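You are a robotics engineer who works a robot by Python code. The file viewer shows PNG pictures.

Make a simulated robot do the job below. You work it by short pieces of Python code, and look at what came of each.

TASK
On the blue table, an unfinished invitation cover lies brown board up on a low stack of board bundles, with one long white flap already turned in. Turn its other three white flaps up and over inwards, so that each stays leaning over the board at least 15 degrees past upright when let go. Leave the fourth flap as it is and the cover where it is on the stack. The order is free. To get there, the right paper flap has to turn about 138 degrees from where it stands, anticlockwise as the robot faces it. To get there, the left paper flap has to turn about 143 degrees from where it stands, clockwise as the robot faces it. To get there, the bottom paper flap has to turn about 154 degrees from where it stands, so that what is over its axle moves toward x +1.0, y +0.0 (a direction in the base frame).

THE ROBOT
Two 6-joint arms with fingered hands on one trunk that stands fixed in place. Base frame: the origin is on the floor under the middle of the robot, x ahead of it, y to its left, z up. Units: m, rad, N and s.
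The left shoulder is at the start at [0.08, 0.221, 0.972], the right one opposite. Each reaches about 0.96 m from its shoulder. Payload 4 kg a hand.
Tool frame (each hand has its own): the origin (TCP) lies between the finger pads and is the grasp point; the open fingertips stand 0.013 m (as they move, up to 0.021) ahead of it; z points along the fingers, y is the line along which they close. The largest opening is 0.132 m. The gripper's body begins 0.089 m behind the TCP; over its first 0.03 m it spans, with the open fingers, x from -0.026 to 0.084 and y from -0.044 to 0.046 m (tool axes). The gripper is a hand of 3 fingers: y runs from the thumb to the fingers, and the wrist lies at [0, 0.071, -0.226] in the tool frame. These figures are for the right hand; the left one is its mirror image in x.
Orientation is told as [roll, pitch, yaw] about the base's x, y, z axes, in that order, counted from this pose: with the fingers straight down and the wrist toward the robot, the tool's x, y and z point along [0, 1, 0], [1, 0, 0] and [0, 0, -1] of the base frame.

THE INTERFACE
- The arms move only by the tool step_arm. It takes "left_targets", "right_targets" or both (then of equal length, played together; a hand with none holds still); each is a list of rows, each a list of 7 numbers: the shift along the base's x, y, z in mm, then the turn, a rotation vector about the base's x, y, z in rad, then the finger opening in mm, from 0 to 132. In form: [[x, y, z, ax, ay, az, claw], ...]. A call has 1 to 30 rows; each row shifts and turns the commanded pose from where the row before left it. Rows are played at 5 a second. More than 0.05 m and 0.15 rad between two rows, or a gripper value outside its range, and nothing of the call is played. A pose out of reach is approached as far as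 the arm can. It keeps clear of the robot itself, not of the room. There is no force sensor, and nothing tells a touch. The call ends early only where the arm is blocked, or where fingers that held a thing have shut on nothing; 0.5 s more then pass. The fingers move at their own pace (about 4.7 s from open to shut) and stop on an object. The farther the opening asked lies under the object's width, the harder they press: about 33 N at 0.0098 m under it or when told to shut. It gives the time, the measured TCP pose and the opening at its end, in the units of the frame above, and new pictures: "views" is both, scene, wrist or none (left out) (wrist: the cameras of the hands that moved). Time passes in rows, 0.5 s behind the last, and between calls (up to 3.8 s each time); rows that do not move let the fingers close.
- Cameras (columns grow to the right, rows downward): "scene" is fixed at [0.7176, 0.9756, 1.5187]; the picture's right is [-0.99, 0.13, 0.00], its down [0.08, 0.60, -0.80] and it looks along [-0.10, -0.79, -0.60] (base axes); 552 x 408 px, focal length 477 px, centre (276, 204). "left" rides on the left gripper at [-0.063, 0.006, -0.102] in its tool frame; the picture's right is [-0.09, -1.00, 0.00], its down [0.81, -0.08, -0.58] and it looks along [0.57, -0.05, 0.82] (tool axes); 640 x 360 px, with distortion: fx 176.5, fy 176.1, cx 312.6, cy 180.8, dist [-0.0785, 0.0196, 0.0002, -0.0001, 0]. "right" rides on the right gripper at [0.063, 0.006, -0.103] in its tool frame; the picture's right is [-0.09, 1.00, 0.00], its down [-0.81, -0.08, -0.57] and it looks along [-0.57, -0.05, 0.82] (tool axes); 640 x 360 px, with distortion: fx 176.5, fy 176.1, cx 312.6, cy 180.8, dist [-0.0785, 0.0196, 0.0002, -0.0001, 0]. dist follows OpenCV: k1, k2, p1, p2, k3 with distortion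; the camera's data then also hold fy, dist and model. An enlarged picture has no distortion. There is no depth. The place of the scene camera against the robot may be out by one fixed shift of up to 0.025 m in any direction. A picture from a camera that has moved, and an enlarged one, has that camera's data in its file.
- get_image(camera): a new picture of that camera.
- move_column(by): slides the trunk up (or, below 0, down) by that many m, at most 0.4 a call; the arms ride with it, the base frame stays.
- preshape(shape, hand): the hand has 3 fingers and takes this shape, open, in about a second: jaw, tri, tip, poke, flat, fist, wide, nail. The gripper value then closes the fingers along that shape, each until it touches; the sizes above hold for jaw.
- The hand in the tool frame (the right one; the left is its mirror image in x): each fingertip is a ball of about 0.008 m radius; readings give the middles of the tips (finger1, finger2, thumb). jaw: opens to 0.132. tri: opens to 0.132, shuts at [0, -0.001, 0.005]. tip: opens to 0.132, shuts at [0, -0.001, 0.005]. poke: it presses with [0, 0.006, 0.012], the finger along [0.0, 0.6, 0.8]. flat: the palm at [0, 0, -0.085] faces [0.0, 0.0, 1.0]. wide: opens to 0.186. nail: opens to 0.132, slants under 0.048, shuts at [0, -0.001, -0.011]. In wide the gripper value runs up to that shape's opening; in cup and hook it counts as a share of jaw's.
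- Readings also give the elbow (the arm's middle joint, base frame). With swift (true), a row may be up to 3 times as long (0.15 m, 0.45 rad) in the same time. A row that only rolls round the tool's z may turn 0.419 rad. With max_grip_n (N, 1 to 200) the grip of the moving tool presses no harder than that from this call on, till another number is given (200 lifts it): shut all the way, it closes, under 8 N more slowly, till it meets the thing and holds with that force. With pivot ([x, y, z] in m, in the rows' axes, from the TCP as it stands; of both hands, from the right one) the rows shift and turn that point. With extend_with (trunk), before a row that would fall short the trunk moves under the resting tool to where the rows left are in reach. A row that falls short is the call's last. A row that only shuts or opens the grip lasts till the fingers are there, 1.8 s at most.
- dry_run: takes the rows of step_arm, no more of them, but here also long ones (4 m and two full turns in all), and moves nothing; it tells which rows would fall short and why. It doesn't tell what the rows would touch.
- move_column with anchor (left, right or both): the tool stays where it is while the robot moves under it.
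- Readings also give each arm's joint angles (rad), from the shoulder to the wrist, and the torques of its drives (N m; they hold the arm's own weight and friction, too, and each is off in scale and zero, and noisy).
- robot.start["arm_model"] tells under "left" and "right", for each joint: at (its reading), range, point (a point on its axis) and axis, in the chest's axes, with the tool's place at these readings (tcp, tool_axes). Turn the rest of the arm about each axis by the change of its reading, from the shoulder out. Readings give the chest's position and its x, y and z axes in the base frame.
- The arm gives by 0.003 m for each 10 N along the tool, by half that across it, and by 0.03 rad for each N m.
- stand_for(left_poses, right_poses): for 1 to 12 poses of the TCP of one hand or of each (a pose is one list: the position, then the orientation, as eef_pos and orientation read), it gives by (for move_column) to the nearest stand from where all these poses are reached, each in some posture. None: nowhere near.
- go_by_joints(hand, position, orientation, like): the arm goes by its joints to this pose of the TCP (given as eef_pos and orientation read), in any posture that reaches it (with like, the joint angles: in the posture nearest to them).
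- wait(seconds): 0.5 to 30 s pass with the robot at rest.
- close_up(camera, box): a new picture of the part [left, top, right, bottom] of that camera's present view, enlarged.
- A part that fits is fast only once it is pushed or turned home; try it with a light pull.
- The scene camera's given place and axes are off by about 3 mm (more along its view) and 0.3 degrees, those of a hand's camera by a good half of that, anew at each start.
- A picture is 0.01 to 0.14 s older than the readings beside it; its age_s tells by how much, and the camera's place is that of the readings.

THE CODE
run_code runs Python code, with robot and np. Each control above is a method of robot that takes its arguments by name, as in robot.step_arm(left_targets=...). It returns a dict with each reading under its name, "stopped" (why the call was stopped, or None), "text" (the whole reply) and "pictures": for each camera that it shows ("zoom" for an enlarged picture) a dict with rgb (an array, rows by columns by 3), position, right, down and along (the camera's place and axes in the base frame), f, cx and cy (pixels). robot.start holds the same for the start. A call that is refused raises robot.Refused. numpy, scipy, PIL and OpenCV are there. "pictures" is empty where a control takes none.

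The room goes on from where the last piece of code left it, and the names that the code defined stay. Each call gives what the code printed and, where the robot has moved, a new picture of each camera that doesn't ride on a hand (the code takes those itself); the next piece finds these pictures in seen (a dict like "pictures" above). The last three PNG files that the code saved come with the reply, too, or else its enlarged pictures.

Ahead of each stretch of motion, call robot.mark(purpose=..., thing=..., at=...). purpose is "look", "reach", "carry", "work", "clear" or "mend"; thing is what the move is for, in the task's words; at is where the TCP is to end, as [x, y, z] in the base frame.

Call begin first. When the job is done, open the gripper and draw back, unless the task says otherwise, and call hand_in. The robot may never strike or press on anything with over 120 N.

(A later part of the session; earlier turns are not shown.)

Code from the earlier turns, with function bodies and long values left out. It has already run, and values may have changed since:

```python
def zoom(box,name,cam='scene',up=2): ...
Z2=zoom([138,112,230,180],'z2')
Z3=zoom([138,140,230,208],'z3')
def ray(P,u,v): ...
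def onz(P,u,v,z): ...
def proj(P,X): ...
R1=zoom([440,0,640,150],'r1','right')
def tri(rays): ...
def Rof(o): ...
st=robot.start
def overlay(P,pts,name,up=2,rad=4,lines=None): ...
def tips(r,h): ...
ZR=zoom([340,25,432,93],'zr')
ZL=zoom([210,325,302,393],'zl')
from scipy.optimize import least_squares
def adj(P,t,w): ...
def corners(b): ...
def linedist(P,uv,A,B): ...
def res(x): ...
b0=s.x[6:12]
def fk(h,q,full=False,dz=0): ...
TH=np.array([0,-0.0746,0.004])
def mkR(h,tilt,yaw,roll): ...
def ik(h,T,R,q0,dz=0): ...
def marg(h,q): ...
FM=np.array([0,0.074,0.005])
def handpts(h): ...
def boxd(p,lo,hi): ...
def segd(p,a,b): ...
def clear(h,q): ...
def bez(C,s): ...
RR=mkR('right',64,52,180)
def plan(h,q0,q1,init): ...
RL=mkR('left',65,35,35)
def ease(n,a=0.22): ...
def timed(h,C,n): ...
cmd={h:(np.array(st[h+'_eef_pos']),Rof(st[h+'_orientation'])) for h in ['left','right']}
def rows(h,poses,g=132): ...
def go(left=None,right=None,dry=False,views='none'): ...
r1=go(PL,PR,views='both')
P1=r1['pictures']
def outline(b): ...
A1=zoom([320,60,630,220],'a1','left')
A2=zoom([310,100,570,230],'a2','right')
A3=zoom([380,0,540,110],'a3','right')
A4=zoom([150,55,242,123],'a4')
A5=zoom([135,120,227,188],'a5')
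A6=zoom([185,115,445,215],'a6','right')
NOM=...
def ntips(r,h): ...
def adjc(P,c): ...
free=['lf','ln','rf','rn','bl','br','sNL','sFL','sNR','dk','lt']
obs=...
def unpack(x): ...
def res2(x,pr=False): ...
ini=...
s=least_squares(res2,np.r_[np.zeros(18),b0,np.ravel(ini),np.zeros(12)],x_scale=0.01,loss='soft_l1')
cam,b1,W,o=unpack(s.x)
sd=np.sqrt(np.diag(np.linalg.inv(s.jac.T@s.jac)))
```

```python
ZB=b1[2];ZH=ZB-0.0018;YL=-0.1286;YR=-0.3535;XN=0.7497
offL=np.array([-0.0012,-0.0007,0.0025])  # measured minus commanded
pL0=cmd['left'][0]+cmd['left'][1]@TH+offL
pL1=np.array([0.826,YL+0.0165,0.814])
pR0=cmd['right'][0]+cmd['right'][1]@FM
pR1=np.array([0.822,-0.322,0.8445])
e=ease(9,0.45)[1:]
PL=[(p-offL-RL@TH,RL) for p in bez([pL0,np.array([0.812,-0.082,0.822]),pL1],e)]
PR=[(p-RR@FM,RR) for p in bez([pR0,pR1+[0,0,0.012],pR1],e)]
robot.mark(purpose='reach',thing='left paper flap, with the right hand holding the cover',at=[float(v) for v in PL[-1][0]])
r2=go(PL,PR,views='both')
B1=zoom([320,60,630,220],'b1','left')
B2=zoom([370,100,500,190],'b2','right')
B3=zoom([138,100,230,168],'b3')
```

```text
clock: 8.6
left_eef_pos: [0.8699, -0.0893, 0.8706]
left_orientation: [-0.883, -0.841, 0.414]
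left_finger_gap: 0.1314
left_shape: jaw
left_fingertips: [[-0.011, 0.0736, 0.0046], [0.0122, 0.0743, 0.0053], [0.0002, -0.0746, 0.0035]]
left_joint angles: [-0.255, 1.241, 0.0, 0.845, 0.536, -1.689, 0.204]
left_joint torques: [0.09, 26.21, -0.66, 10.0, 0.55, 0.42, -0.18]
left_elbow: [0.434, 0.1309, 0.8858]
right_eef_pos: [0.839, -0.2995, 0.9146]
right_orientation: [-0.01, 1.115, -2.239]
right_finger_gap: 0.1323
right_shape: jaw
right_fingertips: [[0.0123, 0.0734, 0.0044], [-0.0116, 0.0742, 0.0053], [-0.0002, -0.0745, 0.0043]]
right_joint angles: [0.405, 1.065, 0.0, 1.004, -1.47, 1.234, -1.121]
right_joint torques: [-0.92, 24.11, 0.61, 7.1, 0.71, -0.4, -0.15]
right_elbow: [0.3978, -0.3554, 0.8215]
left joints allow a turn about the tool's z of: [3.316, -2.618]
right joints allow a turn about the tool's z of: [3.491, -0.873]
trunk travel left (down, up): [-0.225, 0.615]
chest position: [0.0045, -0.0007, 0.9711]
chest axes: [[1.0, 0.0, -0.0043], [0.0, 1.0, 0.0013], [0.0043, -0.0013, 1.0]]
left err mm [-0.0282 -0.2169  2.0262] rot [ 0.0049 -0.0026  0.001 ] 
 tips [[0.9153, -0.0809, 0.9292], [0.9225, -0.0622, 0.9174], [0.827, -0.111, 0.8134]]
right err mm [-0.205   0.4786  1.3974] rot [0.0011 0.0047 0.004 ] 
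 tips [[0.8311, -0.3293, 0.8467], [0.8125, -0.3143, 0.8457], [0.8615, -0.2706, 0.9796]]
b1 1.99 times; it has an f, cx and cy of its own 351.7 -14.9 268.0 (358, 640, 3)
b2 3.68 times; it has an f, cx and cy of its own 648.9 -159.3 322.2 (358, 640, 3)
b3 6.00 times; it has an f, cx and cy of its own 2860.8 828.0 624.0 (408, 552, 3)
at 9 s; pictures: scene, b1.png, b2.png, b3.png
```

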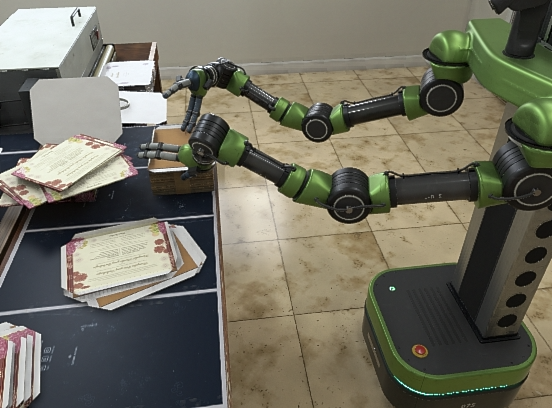

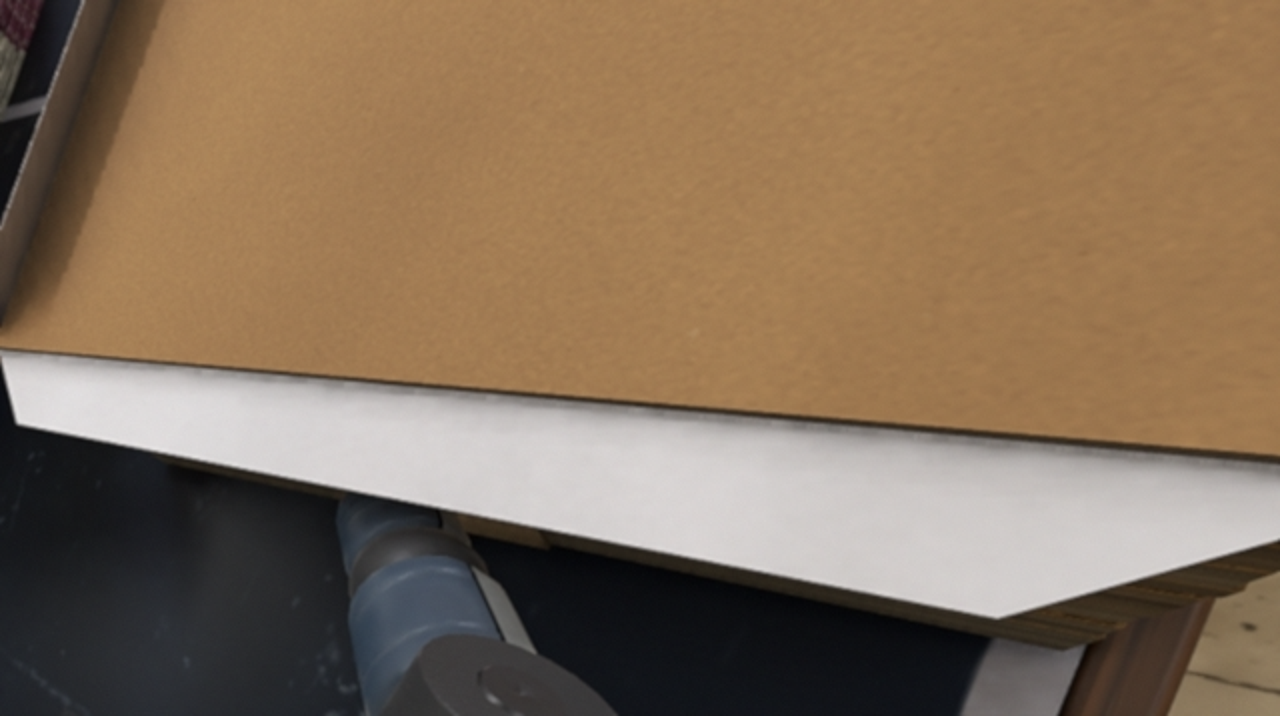

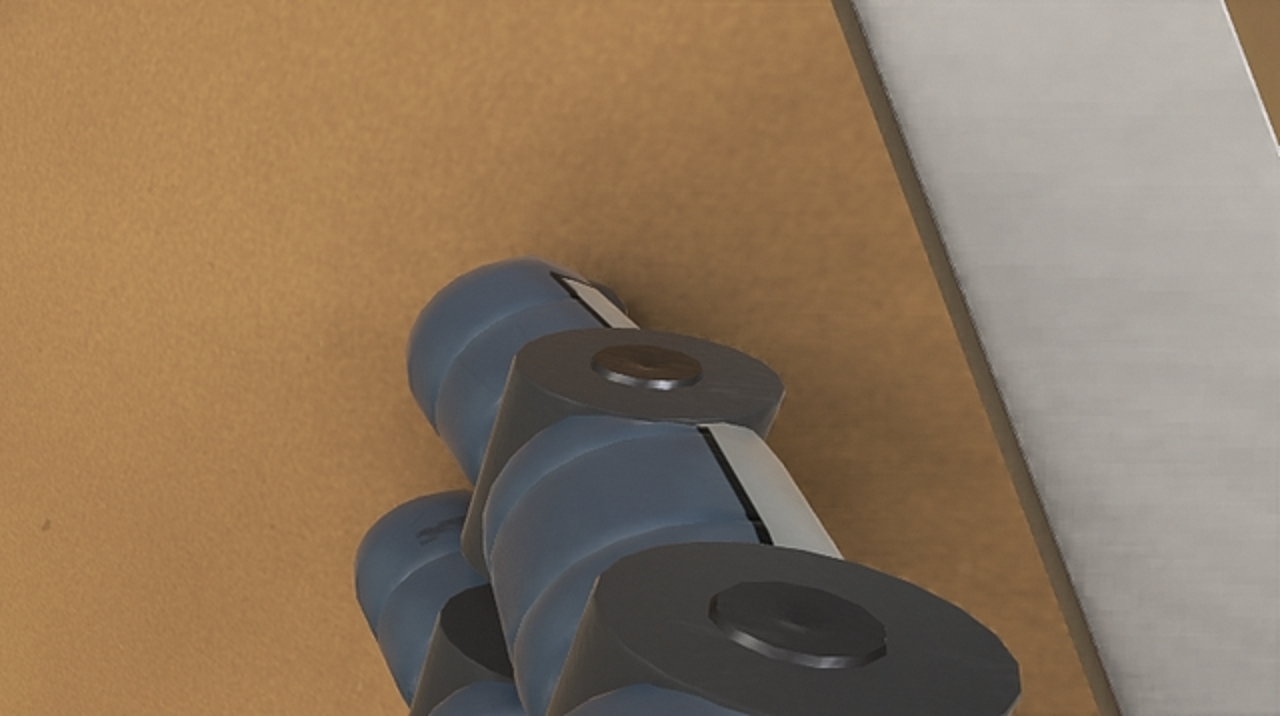

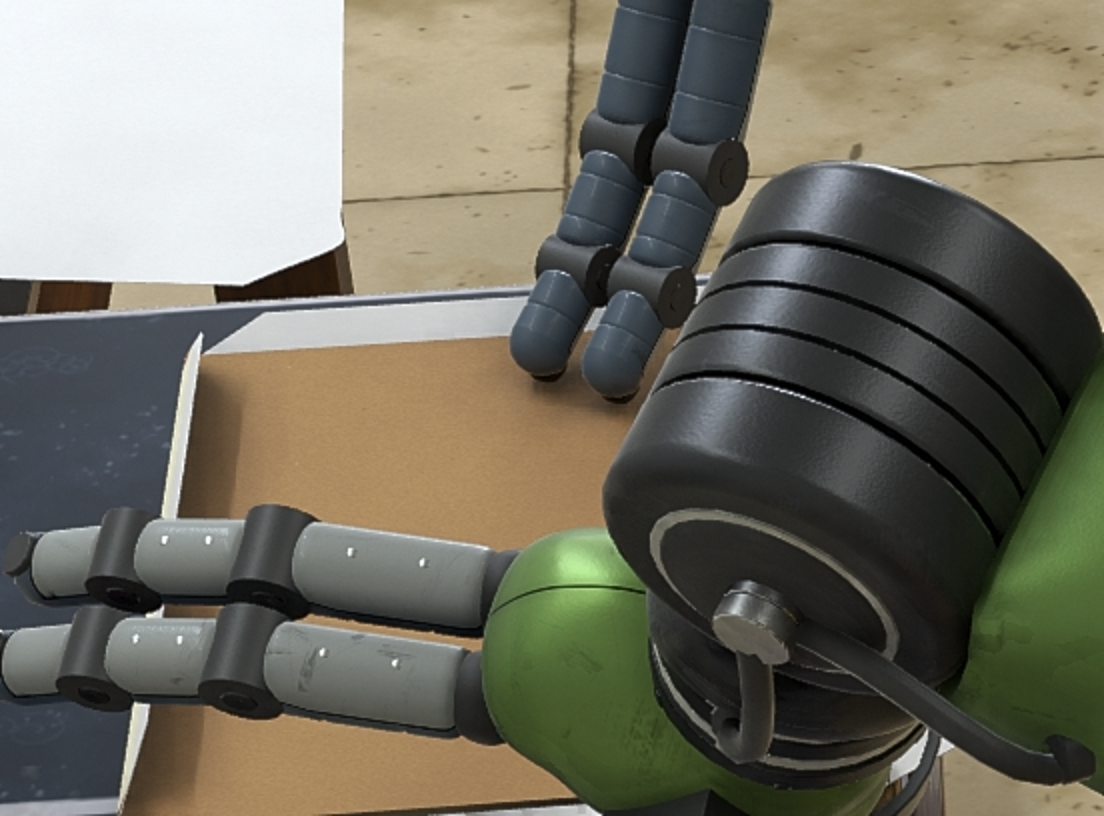

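```python
offL=ntips(r2,'left')[2]-(cmd['left'][0]+RL@TH);print(offL)
pL1=ntips(r2,'left')[2];pL2=np.array([0.827,YL+0.0152,0.821])
pR2=pR1+[0,0,-0.0025]
e=np.array([0.6,1.0])
PL=[(p-offL-RL@TH,RL) for p in bez([pL1,pL2],np.array([0.4,1]))]
PR=[(p-RR@FM,RR) for p in bez([pR1,pR2],e)]
robot.mark(purpose='work',thing='left paper flap, with the right hand holding the cover',at=[float(v) for v in PL[-1][0]])
r3=go(PL,PR,views='both')
B1=zoom([320,60,630,220],'b1','left')
B2=zoom([370,100,500,190],'b2','right')
B3=zoom([138,100,230,168],'b3')
```

```text
[0.0001 0.     0.0018]
clock: 9.5
left_eef_pos: [0.8694, -0.0906, 0.8768]
left_orientation: [-0.883, -0.841, 0.412]
left_finger_gap: 0.1314
left_shape: jaw
left_fingertips: [[-0.011, 0.0736, 0.0046], [0.0122, 0.0743, 0.0053], [0.0002, -0.0746, 0.0035]]
left_joint angles: [-0.258, 1.255, 0.0, 0.834, 0.534, -1.693, 0.208]
left_joint torques: [0.85, 25.71, -0.61, 9.78, 0.61, 0.43, -0.14]
left_elbow: [0.4371, 0.1258, 0.8926]
right_eef_pos: [0.8375, -0.2993, 0.9123]
right_orientation: [-0.011, 1.112, -2.239]
right_finger_gap: 0.1322
right_shape: jaw
right_fingertips: [[0.0121, 0.073, 0.0061], [-0.0122, 0.0727, 0.0063], [-0.0002, -0.0745, 0.0043]]
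right_joint angles: [0.405, 1.065, 0.0, 1.004, -1.471, 1.236, -1.122]
right_joint torques: [-0.99, 22.32, 0.71, 6.22, 0.27, -0.21, -0.14]
right_elbow: [0.3984, -0.3567, 0.8259]
left joints allow a turn about the tool's z of: [3.316, -2.618]
right joints allow a turn about the tool's z of: [3.491, -0.873]
trunk travel left (down, up): [-0.225, 0.615]
chest position: [0.0041, -0.0005, 0.9712]
chest axes: [[1.0, 0.0, -0.0038], [0.0001, 1.0, 0.0012], [0.0038, -0.0012, 1.0]]
left err mm [-0.1875  0.507   0.533 ] rot [ 0.0049 -0.0026 -0.001 ] 
 tips [[0.9148, -0.0823, 0.9354], [0.9221, -0.0636, 0.9236], [0.8265, -0.1122, 0.8196]]
right err mm [-1.705   0.6786  1.5974] rot [-0.0009  0.0069  0.0049] 
 tips [[0.8304, -0.3277, 0.8441], [0.8113, -0.3126, 0.8444], [0.8601, -0.2702, 0.9772]]
b1 1.99 times; it has an f, cx and cy of its own 351.7 -14.9 268.0 (358, 640, 3)
b2 3.68 times; it has an f, cx and cy of its own 648.9 -159.3 322.2 (358, 640, 3)
b3 6.00 times; it has an f, cx and cy of its own 2860.8 828.0 624.0 (408, 552, 3)
at 9 s; pictures: scene, b1.png, b2.png, b3.png
```

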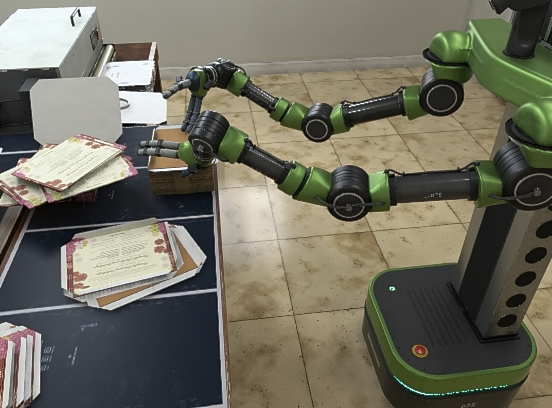

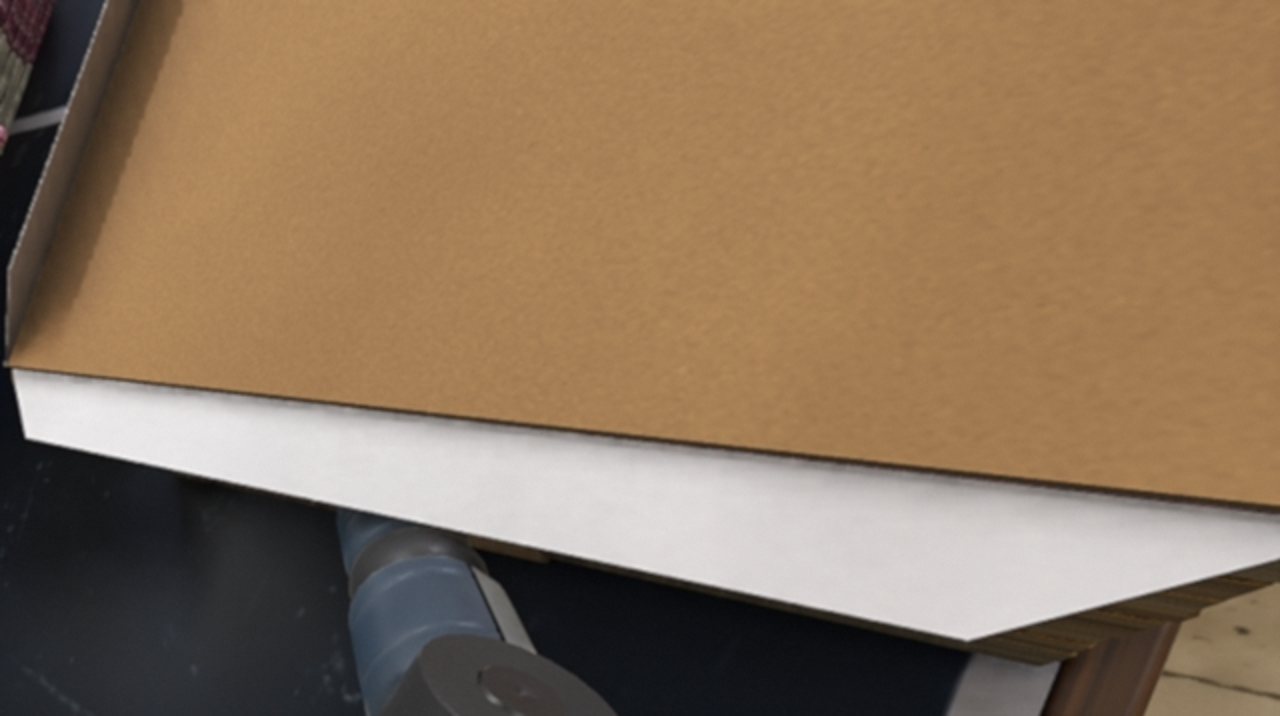

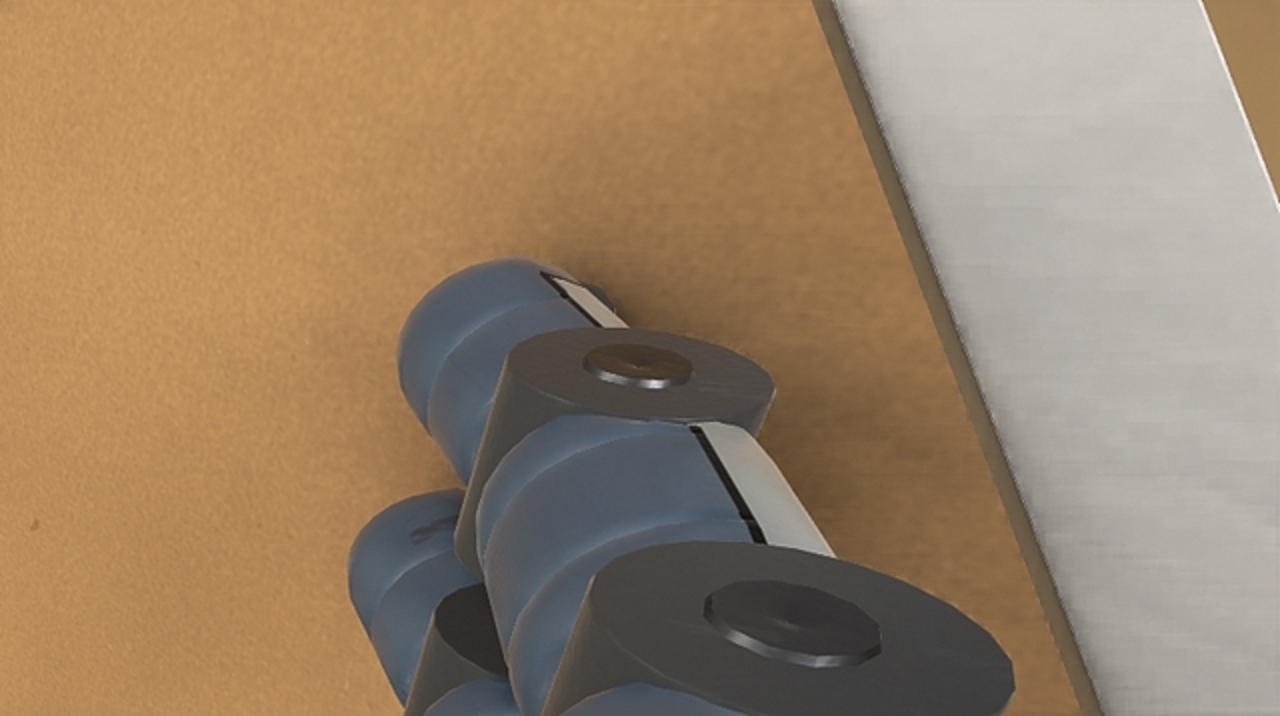

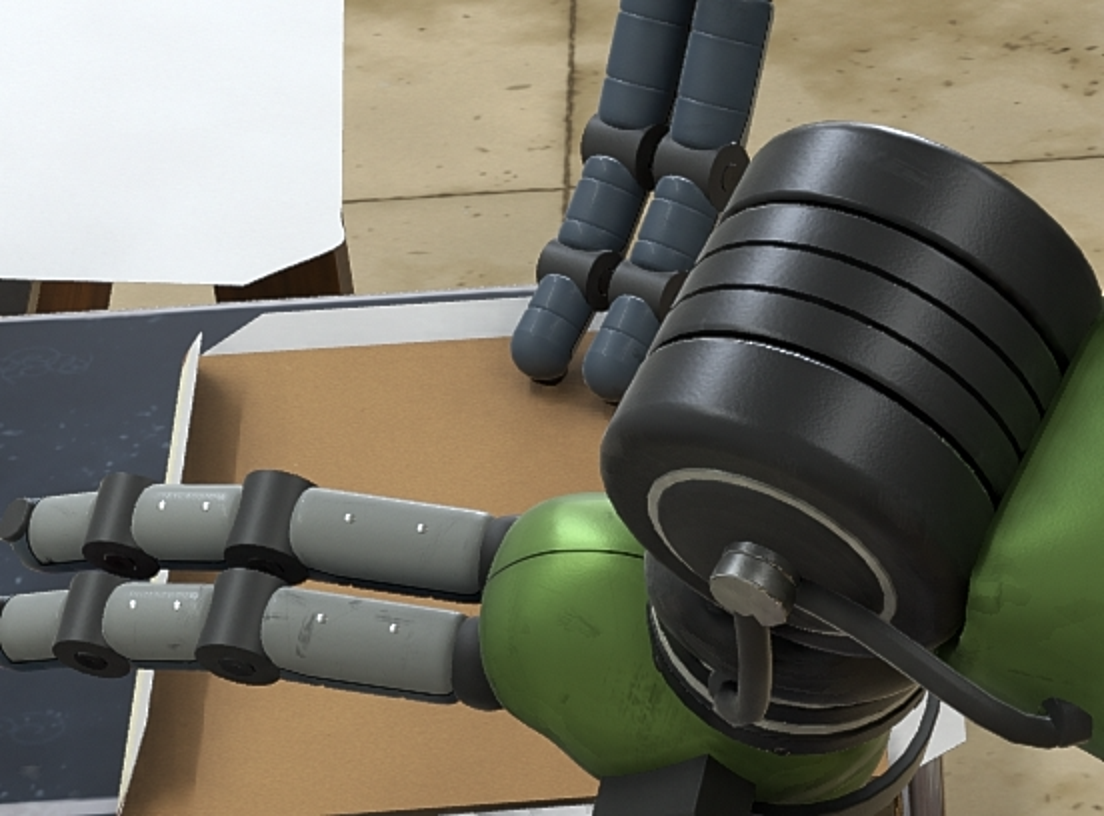

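```python
offL=np.array([-0.0005,0.0,0.0017])
def Lp(o,h,x=0.827): return (np.array([x,YL+o/1000,ZH+h/1000])-offL-RL@TH,RL)
PL=[Lp(*a) for a in [(14.8,-9),(14.3,-4),(14,1),(13,6),(11,10.5),(8,13.3)]]
robot.mark(purpose='work',thing='left paper flap',at=[float(v) for v in PL[-1][0]])
r4=go(PL,None,views='both')
def show(box,name,c):
    Z=zoom(box,name,c);Z=adjc(Z,cam[c[0]]);overlay(Z,[],name,lines=outline(b1));return Z
B1=show([320,90,630,250],'b1','left')
B2=show([270,90,430,230],'b2','right')
B3=show([138,112,230,180],'b3','scene')
```

```text
clock: 11.2
left_eef_pos: [0.8691, -0.0993, 0.9077]
left_orientation: [-0.882, -0.841, 0.411]
left_finger_gap: 0.1314
left_shape: jaw
left_fingertips: [[-0.011, 0.0736, 0.0046], [0.0122, 0.0743, 0.0053], [0.0002, -0.0746, 0.0035]]
left_joint angles: [-0.271, 1.318, 0.0, 0.789, 0.531, -1.703, 0.227]
left_joint torques: [0.15, 25.16, -0.72, 10.16, 0.74, 0.32, -0.13]
left_elbow: [0.4403, 0.1226, 0.9145]
right_eef_pos: [0.838, -0.3004, 0.913]
right_orientation: [-0.007, 1.114, -2.239]
right_finger_gap: 0.1324
right_shape: jaw
right_fingertips: [[0.0123, 0.0745, 0.005], [-0.0117, 0.0736, 0.0052], [-0.0002, -0.0745, 0.0043]]
right_joint angles: [0.405, 1.065, 0.0, 1.002, -1.471, 1.236, -1.122]
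right_joint torques: [-0.82, 21.97, 0.61, 5.49, 0.07, 0.02, -0.15]
right_elbow: [0.3977, -0.3574, 0.8233]
left joints allow a turn about the tool's z of: [3.316, -2.618]
trunk travel left (down, up): [-0.225, 0.615]
chest position: [0.004, -0.0005, 0.9712]
chest axes: [[1.0, 0.0, -0.0037], [0.0, 1.0, 0.0011], [0.0037, -0.0011, 1.0]]
left err mm [-1.1282 -1.0169  4.4935] rot [ 0.0055 -0.0023 -0.0013] 
 tips [[0.9145, -0.091, 0.9663], [0.9218, -0.0723, 0.9546], [0.8262, -0.1208, 0.8505]]
right err mm [-1.205  -0.4214  2.2974] rot [-0.0005  0.0043  0.0013] 
 tips [[0.8301, -0.3302, 0.8439], [0.8115, -0.315, 0.8447], [0.8606, -0.2714, 0.978]]
b1 1.99 times; it has an f, cx and cy of its own 351.0 -14.9 202.7 (358, 640, 3)
b2 2.44 times; it has an f, cx and cy of its own 430.0 222.6 233.3 (358, 640, 3)
b3 6.00 times; it has an f, cx and cy of its own 2860.8 828.0 552.0 (408, 552, 3)
at 11 s; pictures: scene, b1.png, b2.png, b3.png
```

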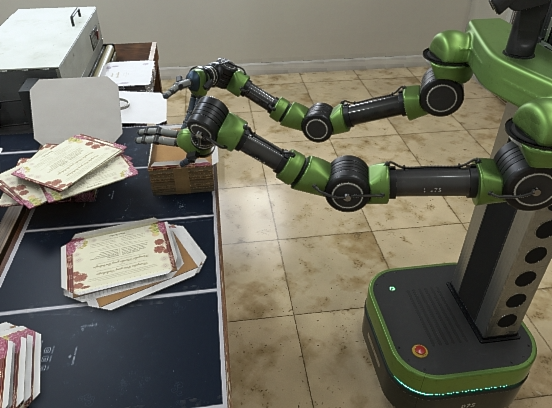

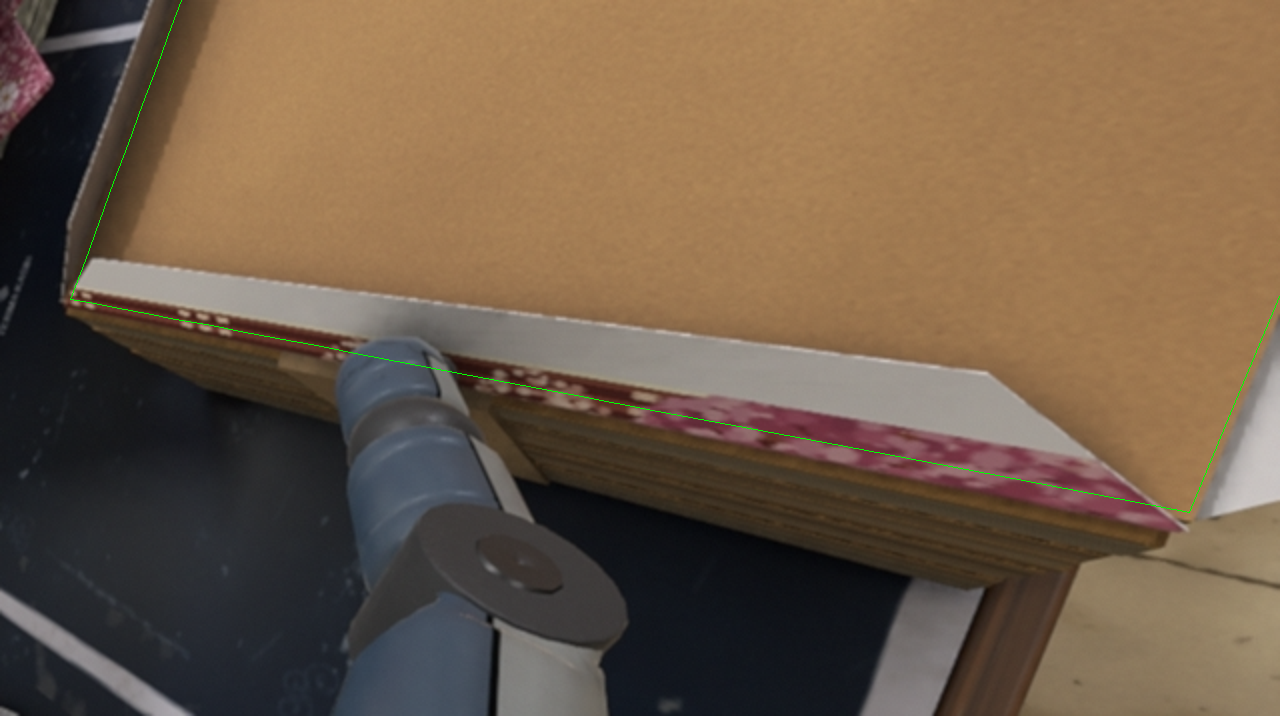

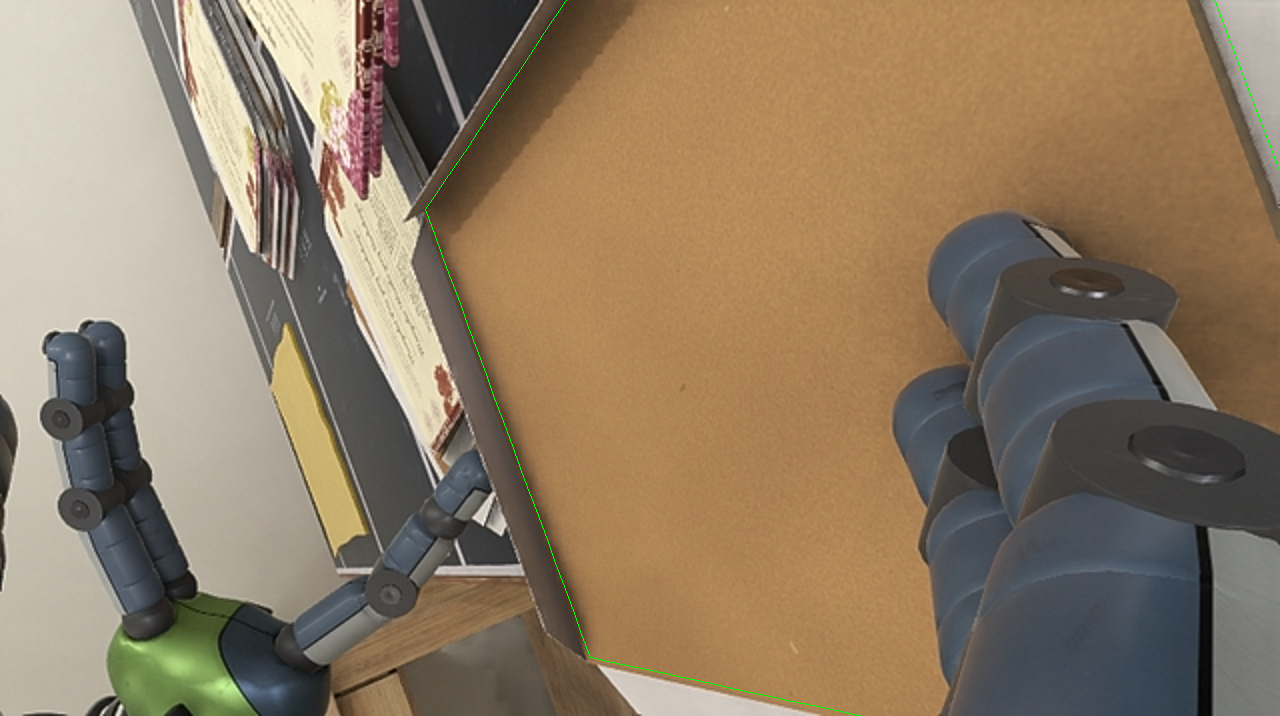

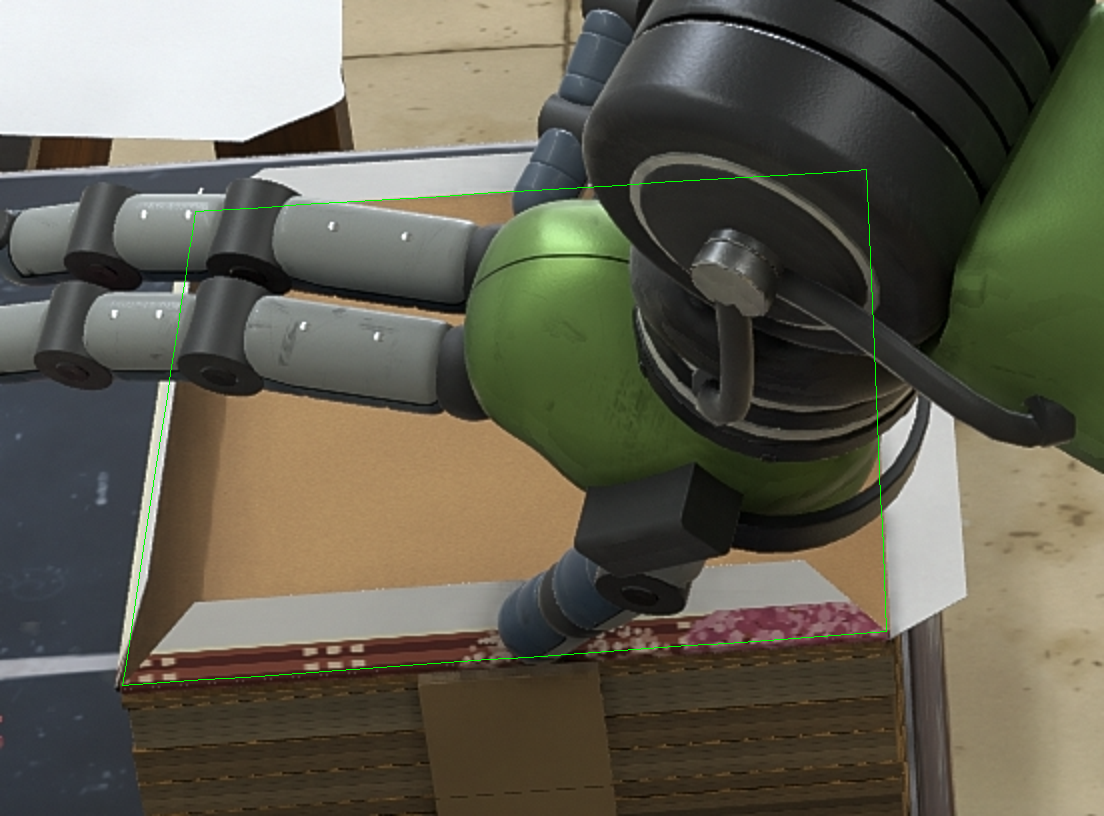

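```python
offL=np.array([-0.0007,-0.0002,0.0025])
PL=[Lp(*a) for a in [(4,14.6),(0,15),(-4,14.5),(-7,13.3),(-9,11.8),(-10,10.2),(-10,9.0)]]
robot.mark(purpose='work',thing='left paper flap',at=[float(v) for v in PL[-1][0]])
r5=go(PL,None,views='both')
B1=show([320,90,630,250],'b1','left')
B2=show([300,110,390,230],'b2','right')
B3=show([138,112,230,180],'b3','scene')
```

```text
clock: 13.4
left_eef_pos: [0.8687, -0.1156, 0.9034]
left_orientation: [-0.885, -0.832, 0.413]
left_finger_gap: 0.1314
left_shape: jaw
left_fingertips: [[-0.011, 0.0736, 0.0046], [0.0122, 0.0743, 0.0053], [-0.0006, -0.0729, 0.0049]]
left_joint angles: [-0.29, 1.34, 0.0, 0.731, 0.525, -1.667, 0.227]
left_joint torques: [0.25, 20.45, -0.46, 6.82, -0.03, -0.18, -0.05]
left_elbow: [0.4379, 0.1167, 0.9245]
right_eef_pos: [0.8378, -0.3003, 0.9133]
right_orientation: [-0.002, 1.113, -2.233]
right_finger_gap: 0.1316
right_shape: jaw
right_fingertips: [[0.0123, 0.0745, 0.005], [-0.0117, 0.0736, 0.0052], [-0.0002, -0.0745, 0.0043]]
right_joint angles: [0.405, 1.065, 0.0, 1.0, -1.47, 1.236, -1.127]
right_joint torques: [-1.16, 21.48, 0.53, 5.84, 0.24, -0.07, -0.09]
right_elbow: [0.3977, -0.3574, 0.8233]
left joints allow a turn about the tool's z of: [3.316, -2.618]
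trunk travel left (down, up): [-0.225, 0.615]
chest position: [0.0032, -0.0005, 0.9714]
chest axes: [[1.0, 0.0, -0.0029], [0.0, 1.0, 0.0009], [0.0029, -0.0009, 1.0]]
left err mm [-1.7282  0.4831  5.2935] rot [ 0.0001  0.0051 -0.0015] 
 tips [[0.9145, -0.107, 0.9616], [0.9217, -0.0884, 0.9497], [0.8272, -0.1383, 0.8477]]
right err mm [-1.405  -0.3214  2.5974] rot [-0.0026  0.0032  0.0028] 
 tips [[0.83, -0.3303, 0.8443], [0.8114, -0.3151, 0.845], [0.8603, -0.2712, 0.9782]]
b1 1.99 times; it has an f, cx and cy of its own 351.0 -14.9 202.7 (358, 640, 3)
b2 2.91 times; it has an f, cx and cy of its own 513.3 222.9 211.9 (358, 640, 3)
b3 6.00 times; it has an f, cx and cy of its own 2860.8 828.0 552.0 (408, 552, 3)
at 13 s; pictures: scene, b1.png, b2.png, b3.png
```

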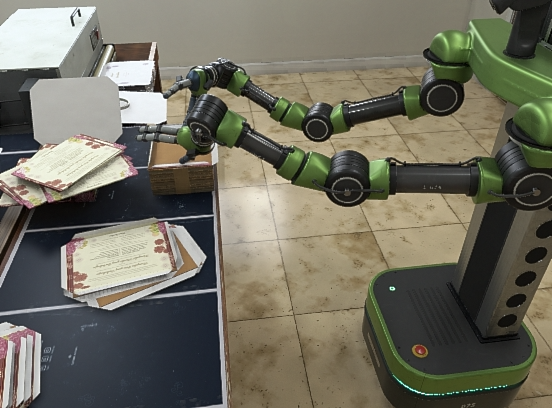

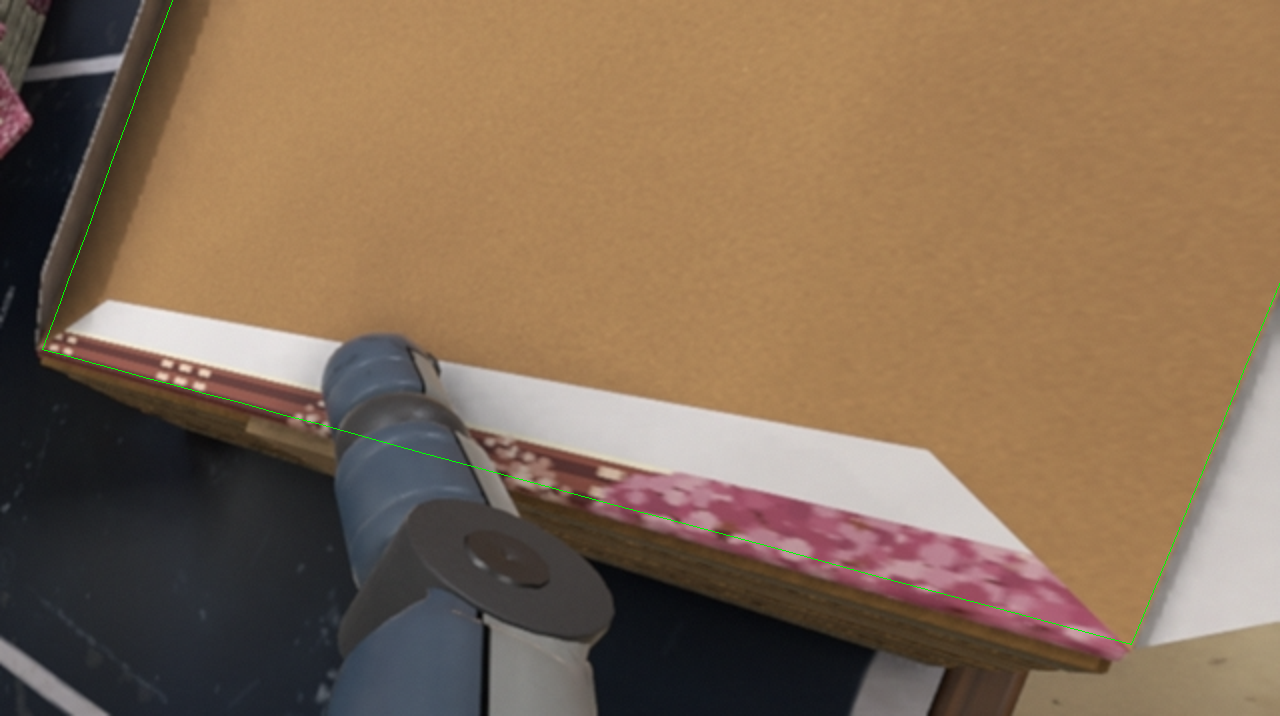

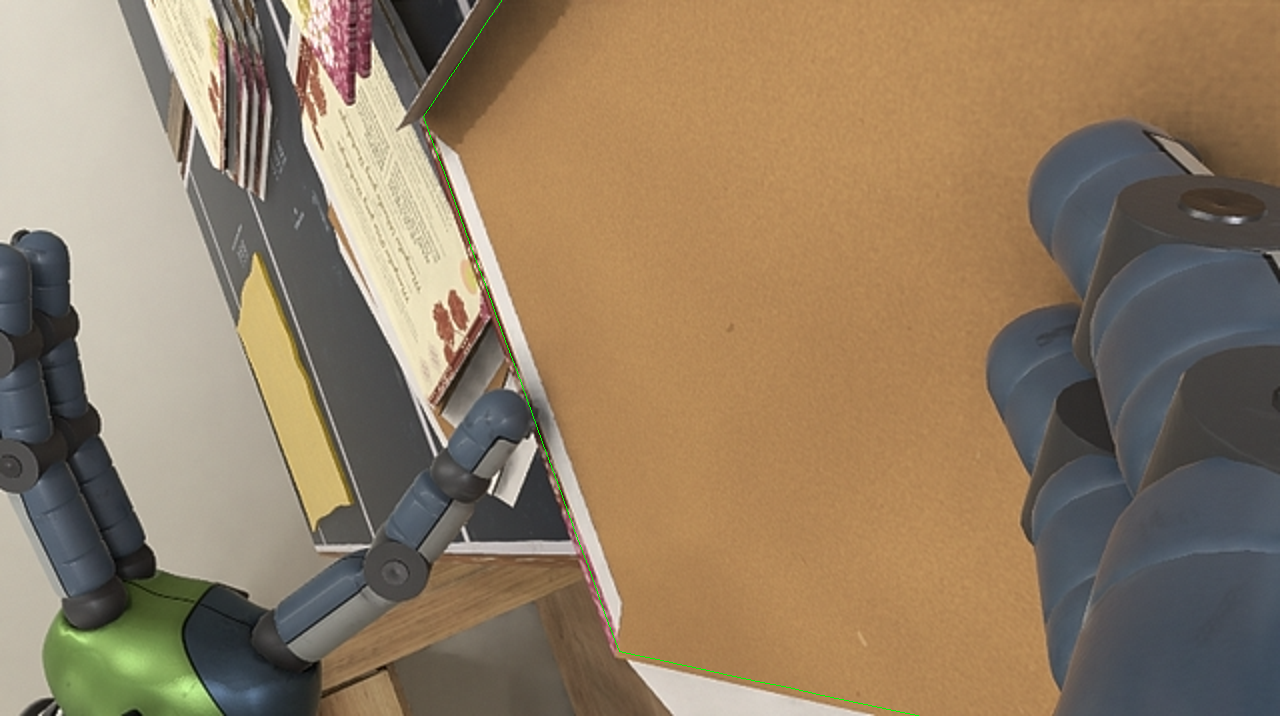

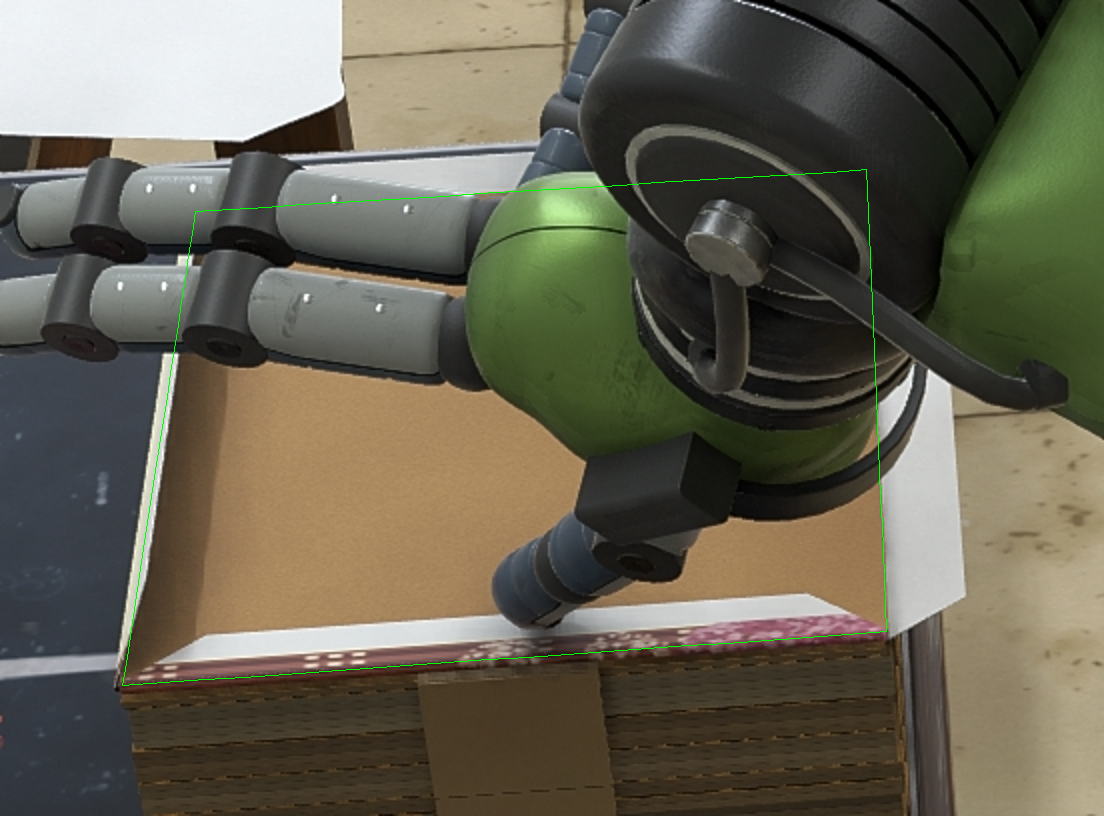

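```python
offR=np.array([-0.0004,0,0.001]);F1,F2=NOM['right'][0],NOM['right'][1]
def Rp(o,h,x=0.826): return (np.array([x,YR-o/1000,ZH+h/1000])-offR-RR@F2,RR)
PR=[Rp(*a) for a in [(-38,14,0.813),(-31,20,0.814),(-16,23,0.817),(2,24,0.820),(20,22,0.823),(32,14,0.825),(35,2),(31,-9),(23,-15),(17.5,-15),(15.5,-13)]]
q=r5['right_joint angles']
for T,R in PR[3::2]:
    q,e_=ik('right',T,R,q);print(q.round(2),round(e_,5))
d=go(None,PR,dry=True)
if 'every row' in d['text']:
    robot.mark(purpose='reach',thing='right paper flap',at=[float(v) for v in PR[-1][0]])
    r6=go(None,PR,views='both')
    B2=show([330,60,530,220],'b2','right')
    B3=show([138,112,230,180],'b3','scene')
```

```text
[ 0.45  1.19  0.    0.76 -1.42  1.29 -1.23] 0.0
[ 0.49  1.29  0.    0.53 -1.37  1.35 -1.37] 0.0
[ 0.49  1.27  0.    0.5  -1.36  1.35 -1.41] 0.0
[ 0.47  1.22  0.    0.6  -1.37  1.33 -1.38] 0.0
right_targets 11 18.357559750685834 0.0
every row is in reach
right fingertips at the last pose, as now bent (base frame): [[0.844, -0.383, 0.822], [0.825, -0.368, 0.822], [0.874, -0.325, 0.956]]
clock: 16.2
left_eef_pos: [0.8716, -0.1156, 0.9059]
left_orientation: [-0.89, -0.834, 0.42]
left_finger_gap: 0.1314
left_shape: jaw
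left_fingertips: [[-0.011, 0.0736, 0.0046], [0.0122, 0.0743, 0.0053], [0.0004, -0.0749, 0.004]]
left_joint angles: [-0.29, 1.344, 0.0, 0.728, 0.527, -1.662, 0.227]
left_joint torques: [-1.01, 19.42, -0.58, 4.61, -0.06, -0.65, -0.09]
left_elbow: [0.4364, 0.1127, 0.9272]
right_eef_pos: [0.8514, -0.3554, 0.891]
right_orientation: [-0.008, 1.116, -2.236]
right_finger_gap: 0.1315
right_shape: jaw
right_fingertips: [[0.0123, 0.0745, 0.005], [-0.0117, 0.0736, 0.0052], [-0.0002, -0.0745, 0.0043]]
right_joint angles: [0.469, 1.19, 0.0, 0.672, -1.386, 1.325, -1.325]
right_joint torques: [-0.93, 25.82, 0.46, 7.08, 0.93, -0.15, -0.18]
right_elbow: [0.4014, -0.3855, 0.8695]
right joints allow a turn about the tool's z of: [3.142, -0.175]
trunk travel left (down, up): [-0.225, 0.615]
chest position: [0.0036, -0.0007, 0.9714]
chest axes: [[1.0, 0.0001, -0.0033], [-0.0001, 1.0, 0.0011], [0.0033, -0.0011, 1.0]]
left err mm [1.1718 0.4831 7.7935] rot [-0.0022  0.0019  0.0018] 
 tips [[0.9172, -0.1067, 0.9642], [0.9244, -0.0881, 0.9523], [0.8287, -0.1379, 0.8485]]
right err mm [-1.2671 -1.3412  1.7646] rot [0.0014 0.0034 0.0052] 
 tips [[0.8437, -0.3851, 0.8218], [0.825, -0.37, 0.8226], [0.8738, -0.3265, 0.956]]
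b2 2.06 times; it has an f, cx and cy of its own 363.9 58.6 270.6 (358, 640, 3)
b3 6.00 times; it has an f, cx and cy of its own 2860.8 828.0 552.0 (408, 552, 3)
at 16 s; pictures: scene, b2.png, b3.png
```

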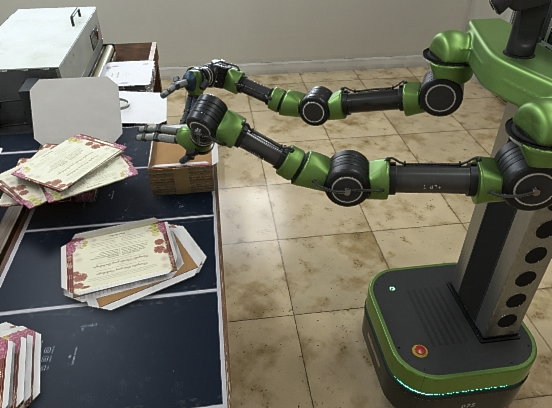

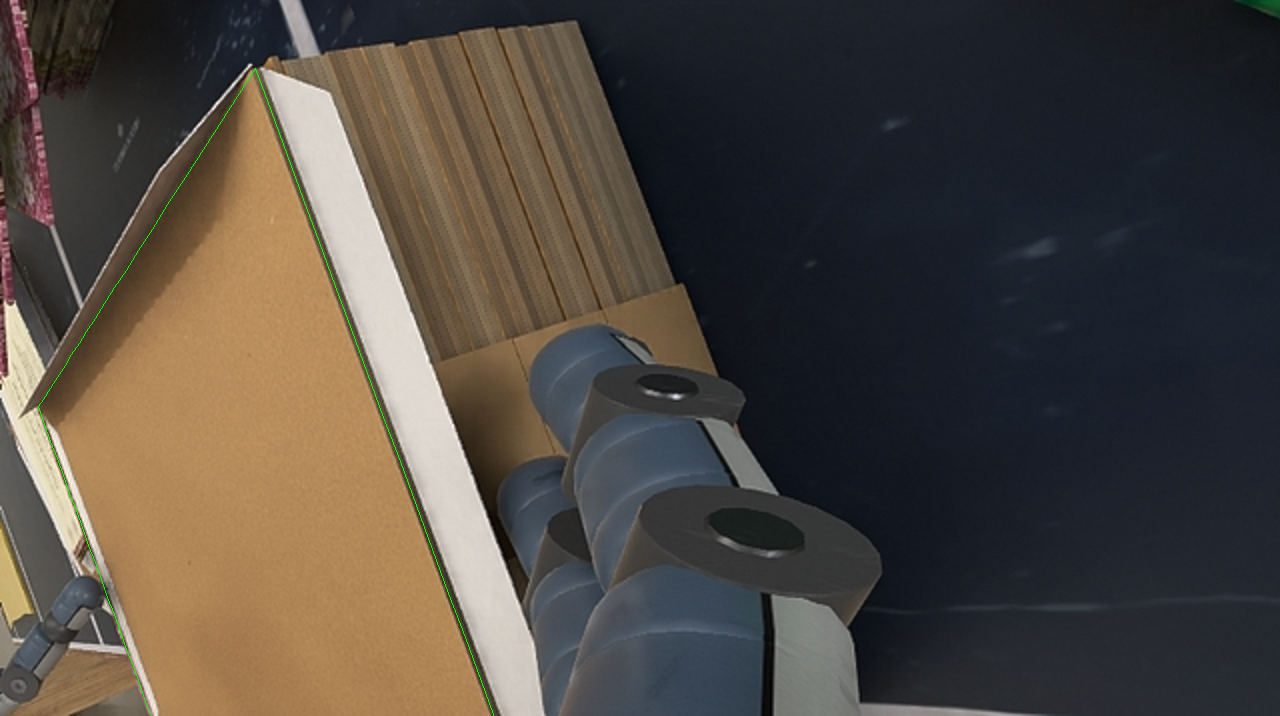

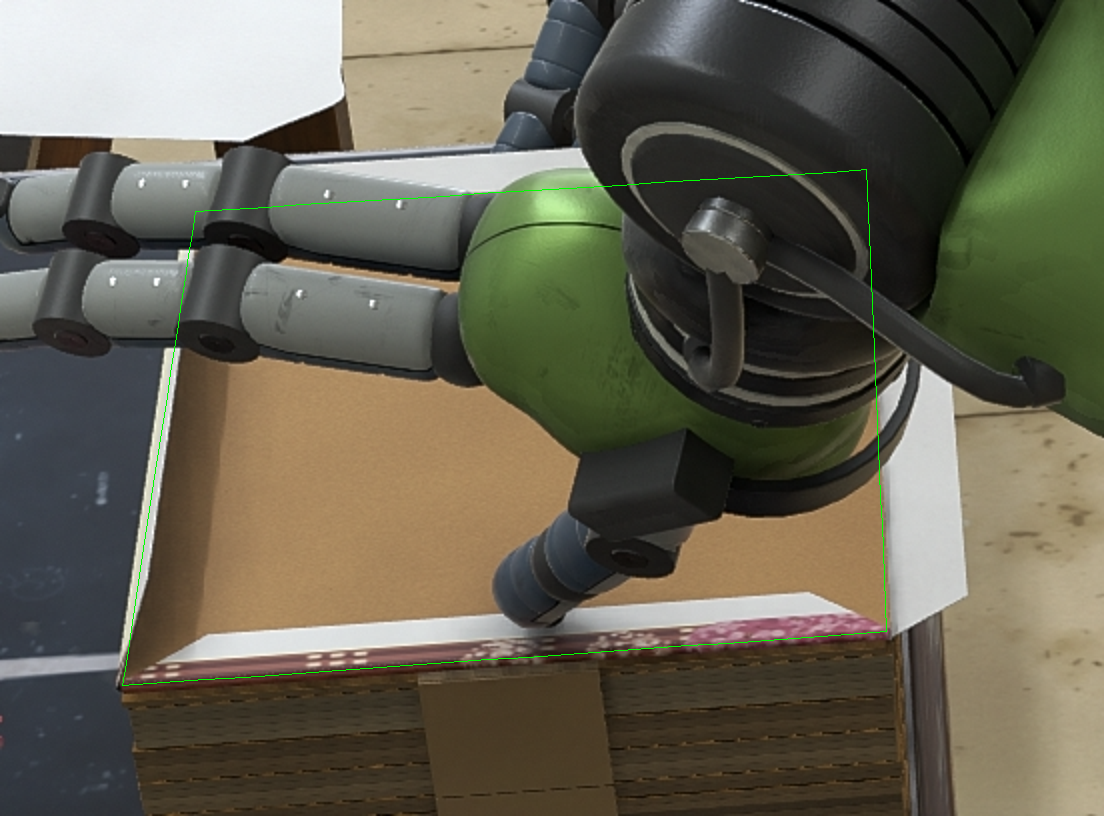

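```python
offR=np.array([-0.0006,-0.0005,0.0012])
ARC=[(14.6,-8),(14.2,-2),(13.5,4),(11.8,9.2),(8.5,12.8),(4.2,14.6),(0,15),(-4,14.5),(-7,13.4),(-9,12),(-10,10.6),(-10,9.8)]
PR=[Rp(*a) for a in ARC]
robot.mark(purpose='work',thing='right paper flap',at=[float(v) for v in PR[-1][0]])
r7=go(None,PR,views='both')
B2=show([330,60,530,220],'b2','right')
B3=show([138,112,230,180],'b3','scene')
```

```text
clock: 19.9
left_eef_pos: [0.8712, -0.1159, 0.9062]
left_orientation: [-0.89, -0.836, 0.42]
left_finger_gap: 0.1314
left_shape: jaw
left_fingertips: [[-0.011, 0.0736, 0.0046], [0.0122, 0.0743, 0.0053], [0.0004, -0.0749, 0.004]]
left_joint angles: [-0.29, 1.344, 0.0, 0.724, 0.527, -1.66, 0.227]
left_joint torques: [-0.64, 18.88, -0.65, 4.71, -0.03, -0.64, -0.06]
left_elbow: [0.4364, 0.1127, 0.9272]
right_eef_pos: [0.8526, -0.3269, 0.9142]
right_orientation: [-0.01, 1.113, -2.239]
right_finger_gap: 0.1316
right_shape: jaw
right_fingertips: [[0.0118, 0.0732, 0.0061], [-0.0119, 0.0732, 0.0041], [-0.0002, -0.0745, 0.0043]]
right_joint angles: [0.435, 1.164, 0.0, 0.794, -1.426, 1.276, -1.232]
right_joint torques: [-1.37, 23.34, 0.63, 5.95, 0.16, -0.22, -0.16]
right_elbow: [0.4056, -0.3733, 0.859]
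right joints allow a turn about the tool's z of: [3.142, -0.349]
trunk travel left (down, up): [-0.225, 0.615]
chest position: [0.0031, -0.0006, 0.9714]
chest axes: [[1.0, 0.0, -0.0028], [0.0, 1.0, 0.001], [0.0028, -0.001, 1.0]]
left err mm [0.7718 0.1831 8.0935] rot [-0.0014  0.0001  0.0018] 
 tips [[0.9167, -0.1071, 0.9646], [0.9239, -0.0885, 0.9527], [0.8284, -0.1381, 0.8487]]
right err mm [-0.2671  1.1588  2.3646] rot [-0.0004  0.0059  0.004 ] 
 tips [[0.8452, -0.3552, 0.8458], [0.8254, -0.3421, 0.8468], [0.8752, -0.2979, 0.9791]]
b2 2.06 times; it has an f, cx and cy of its own 363.9 58.6 270.6 (358, 640, 3)
b3 6.00 times; it has an f, cx and cy of its own 2860.8 828.0 552.0 (408, 552, 3)
at 20 s; pictures: scene, b2.png, b3.png
```

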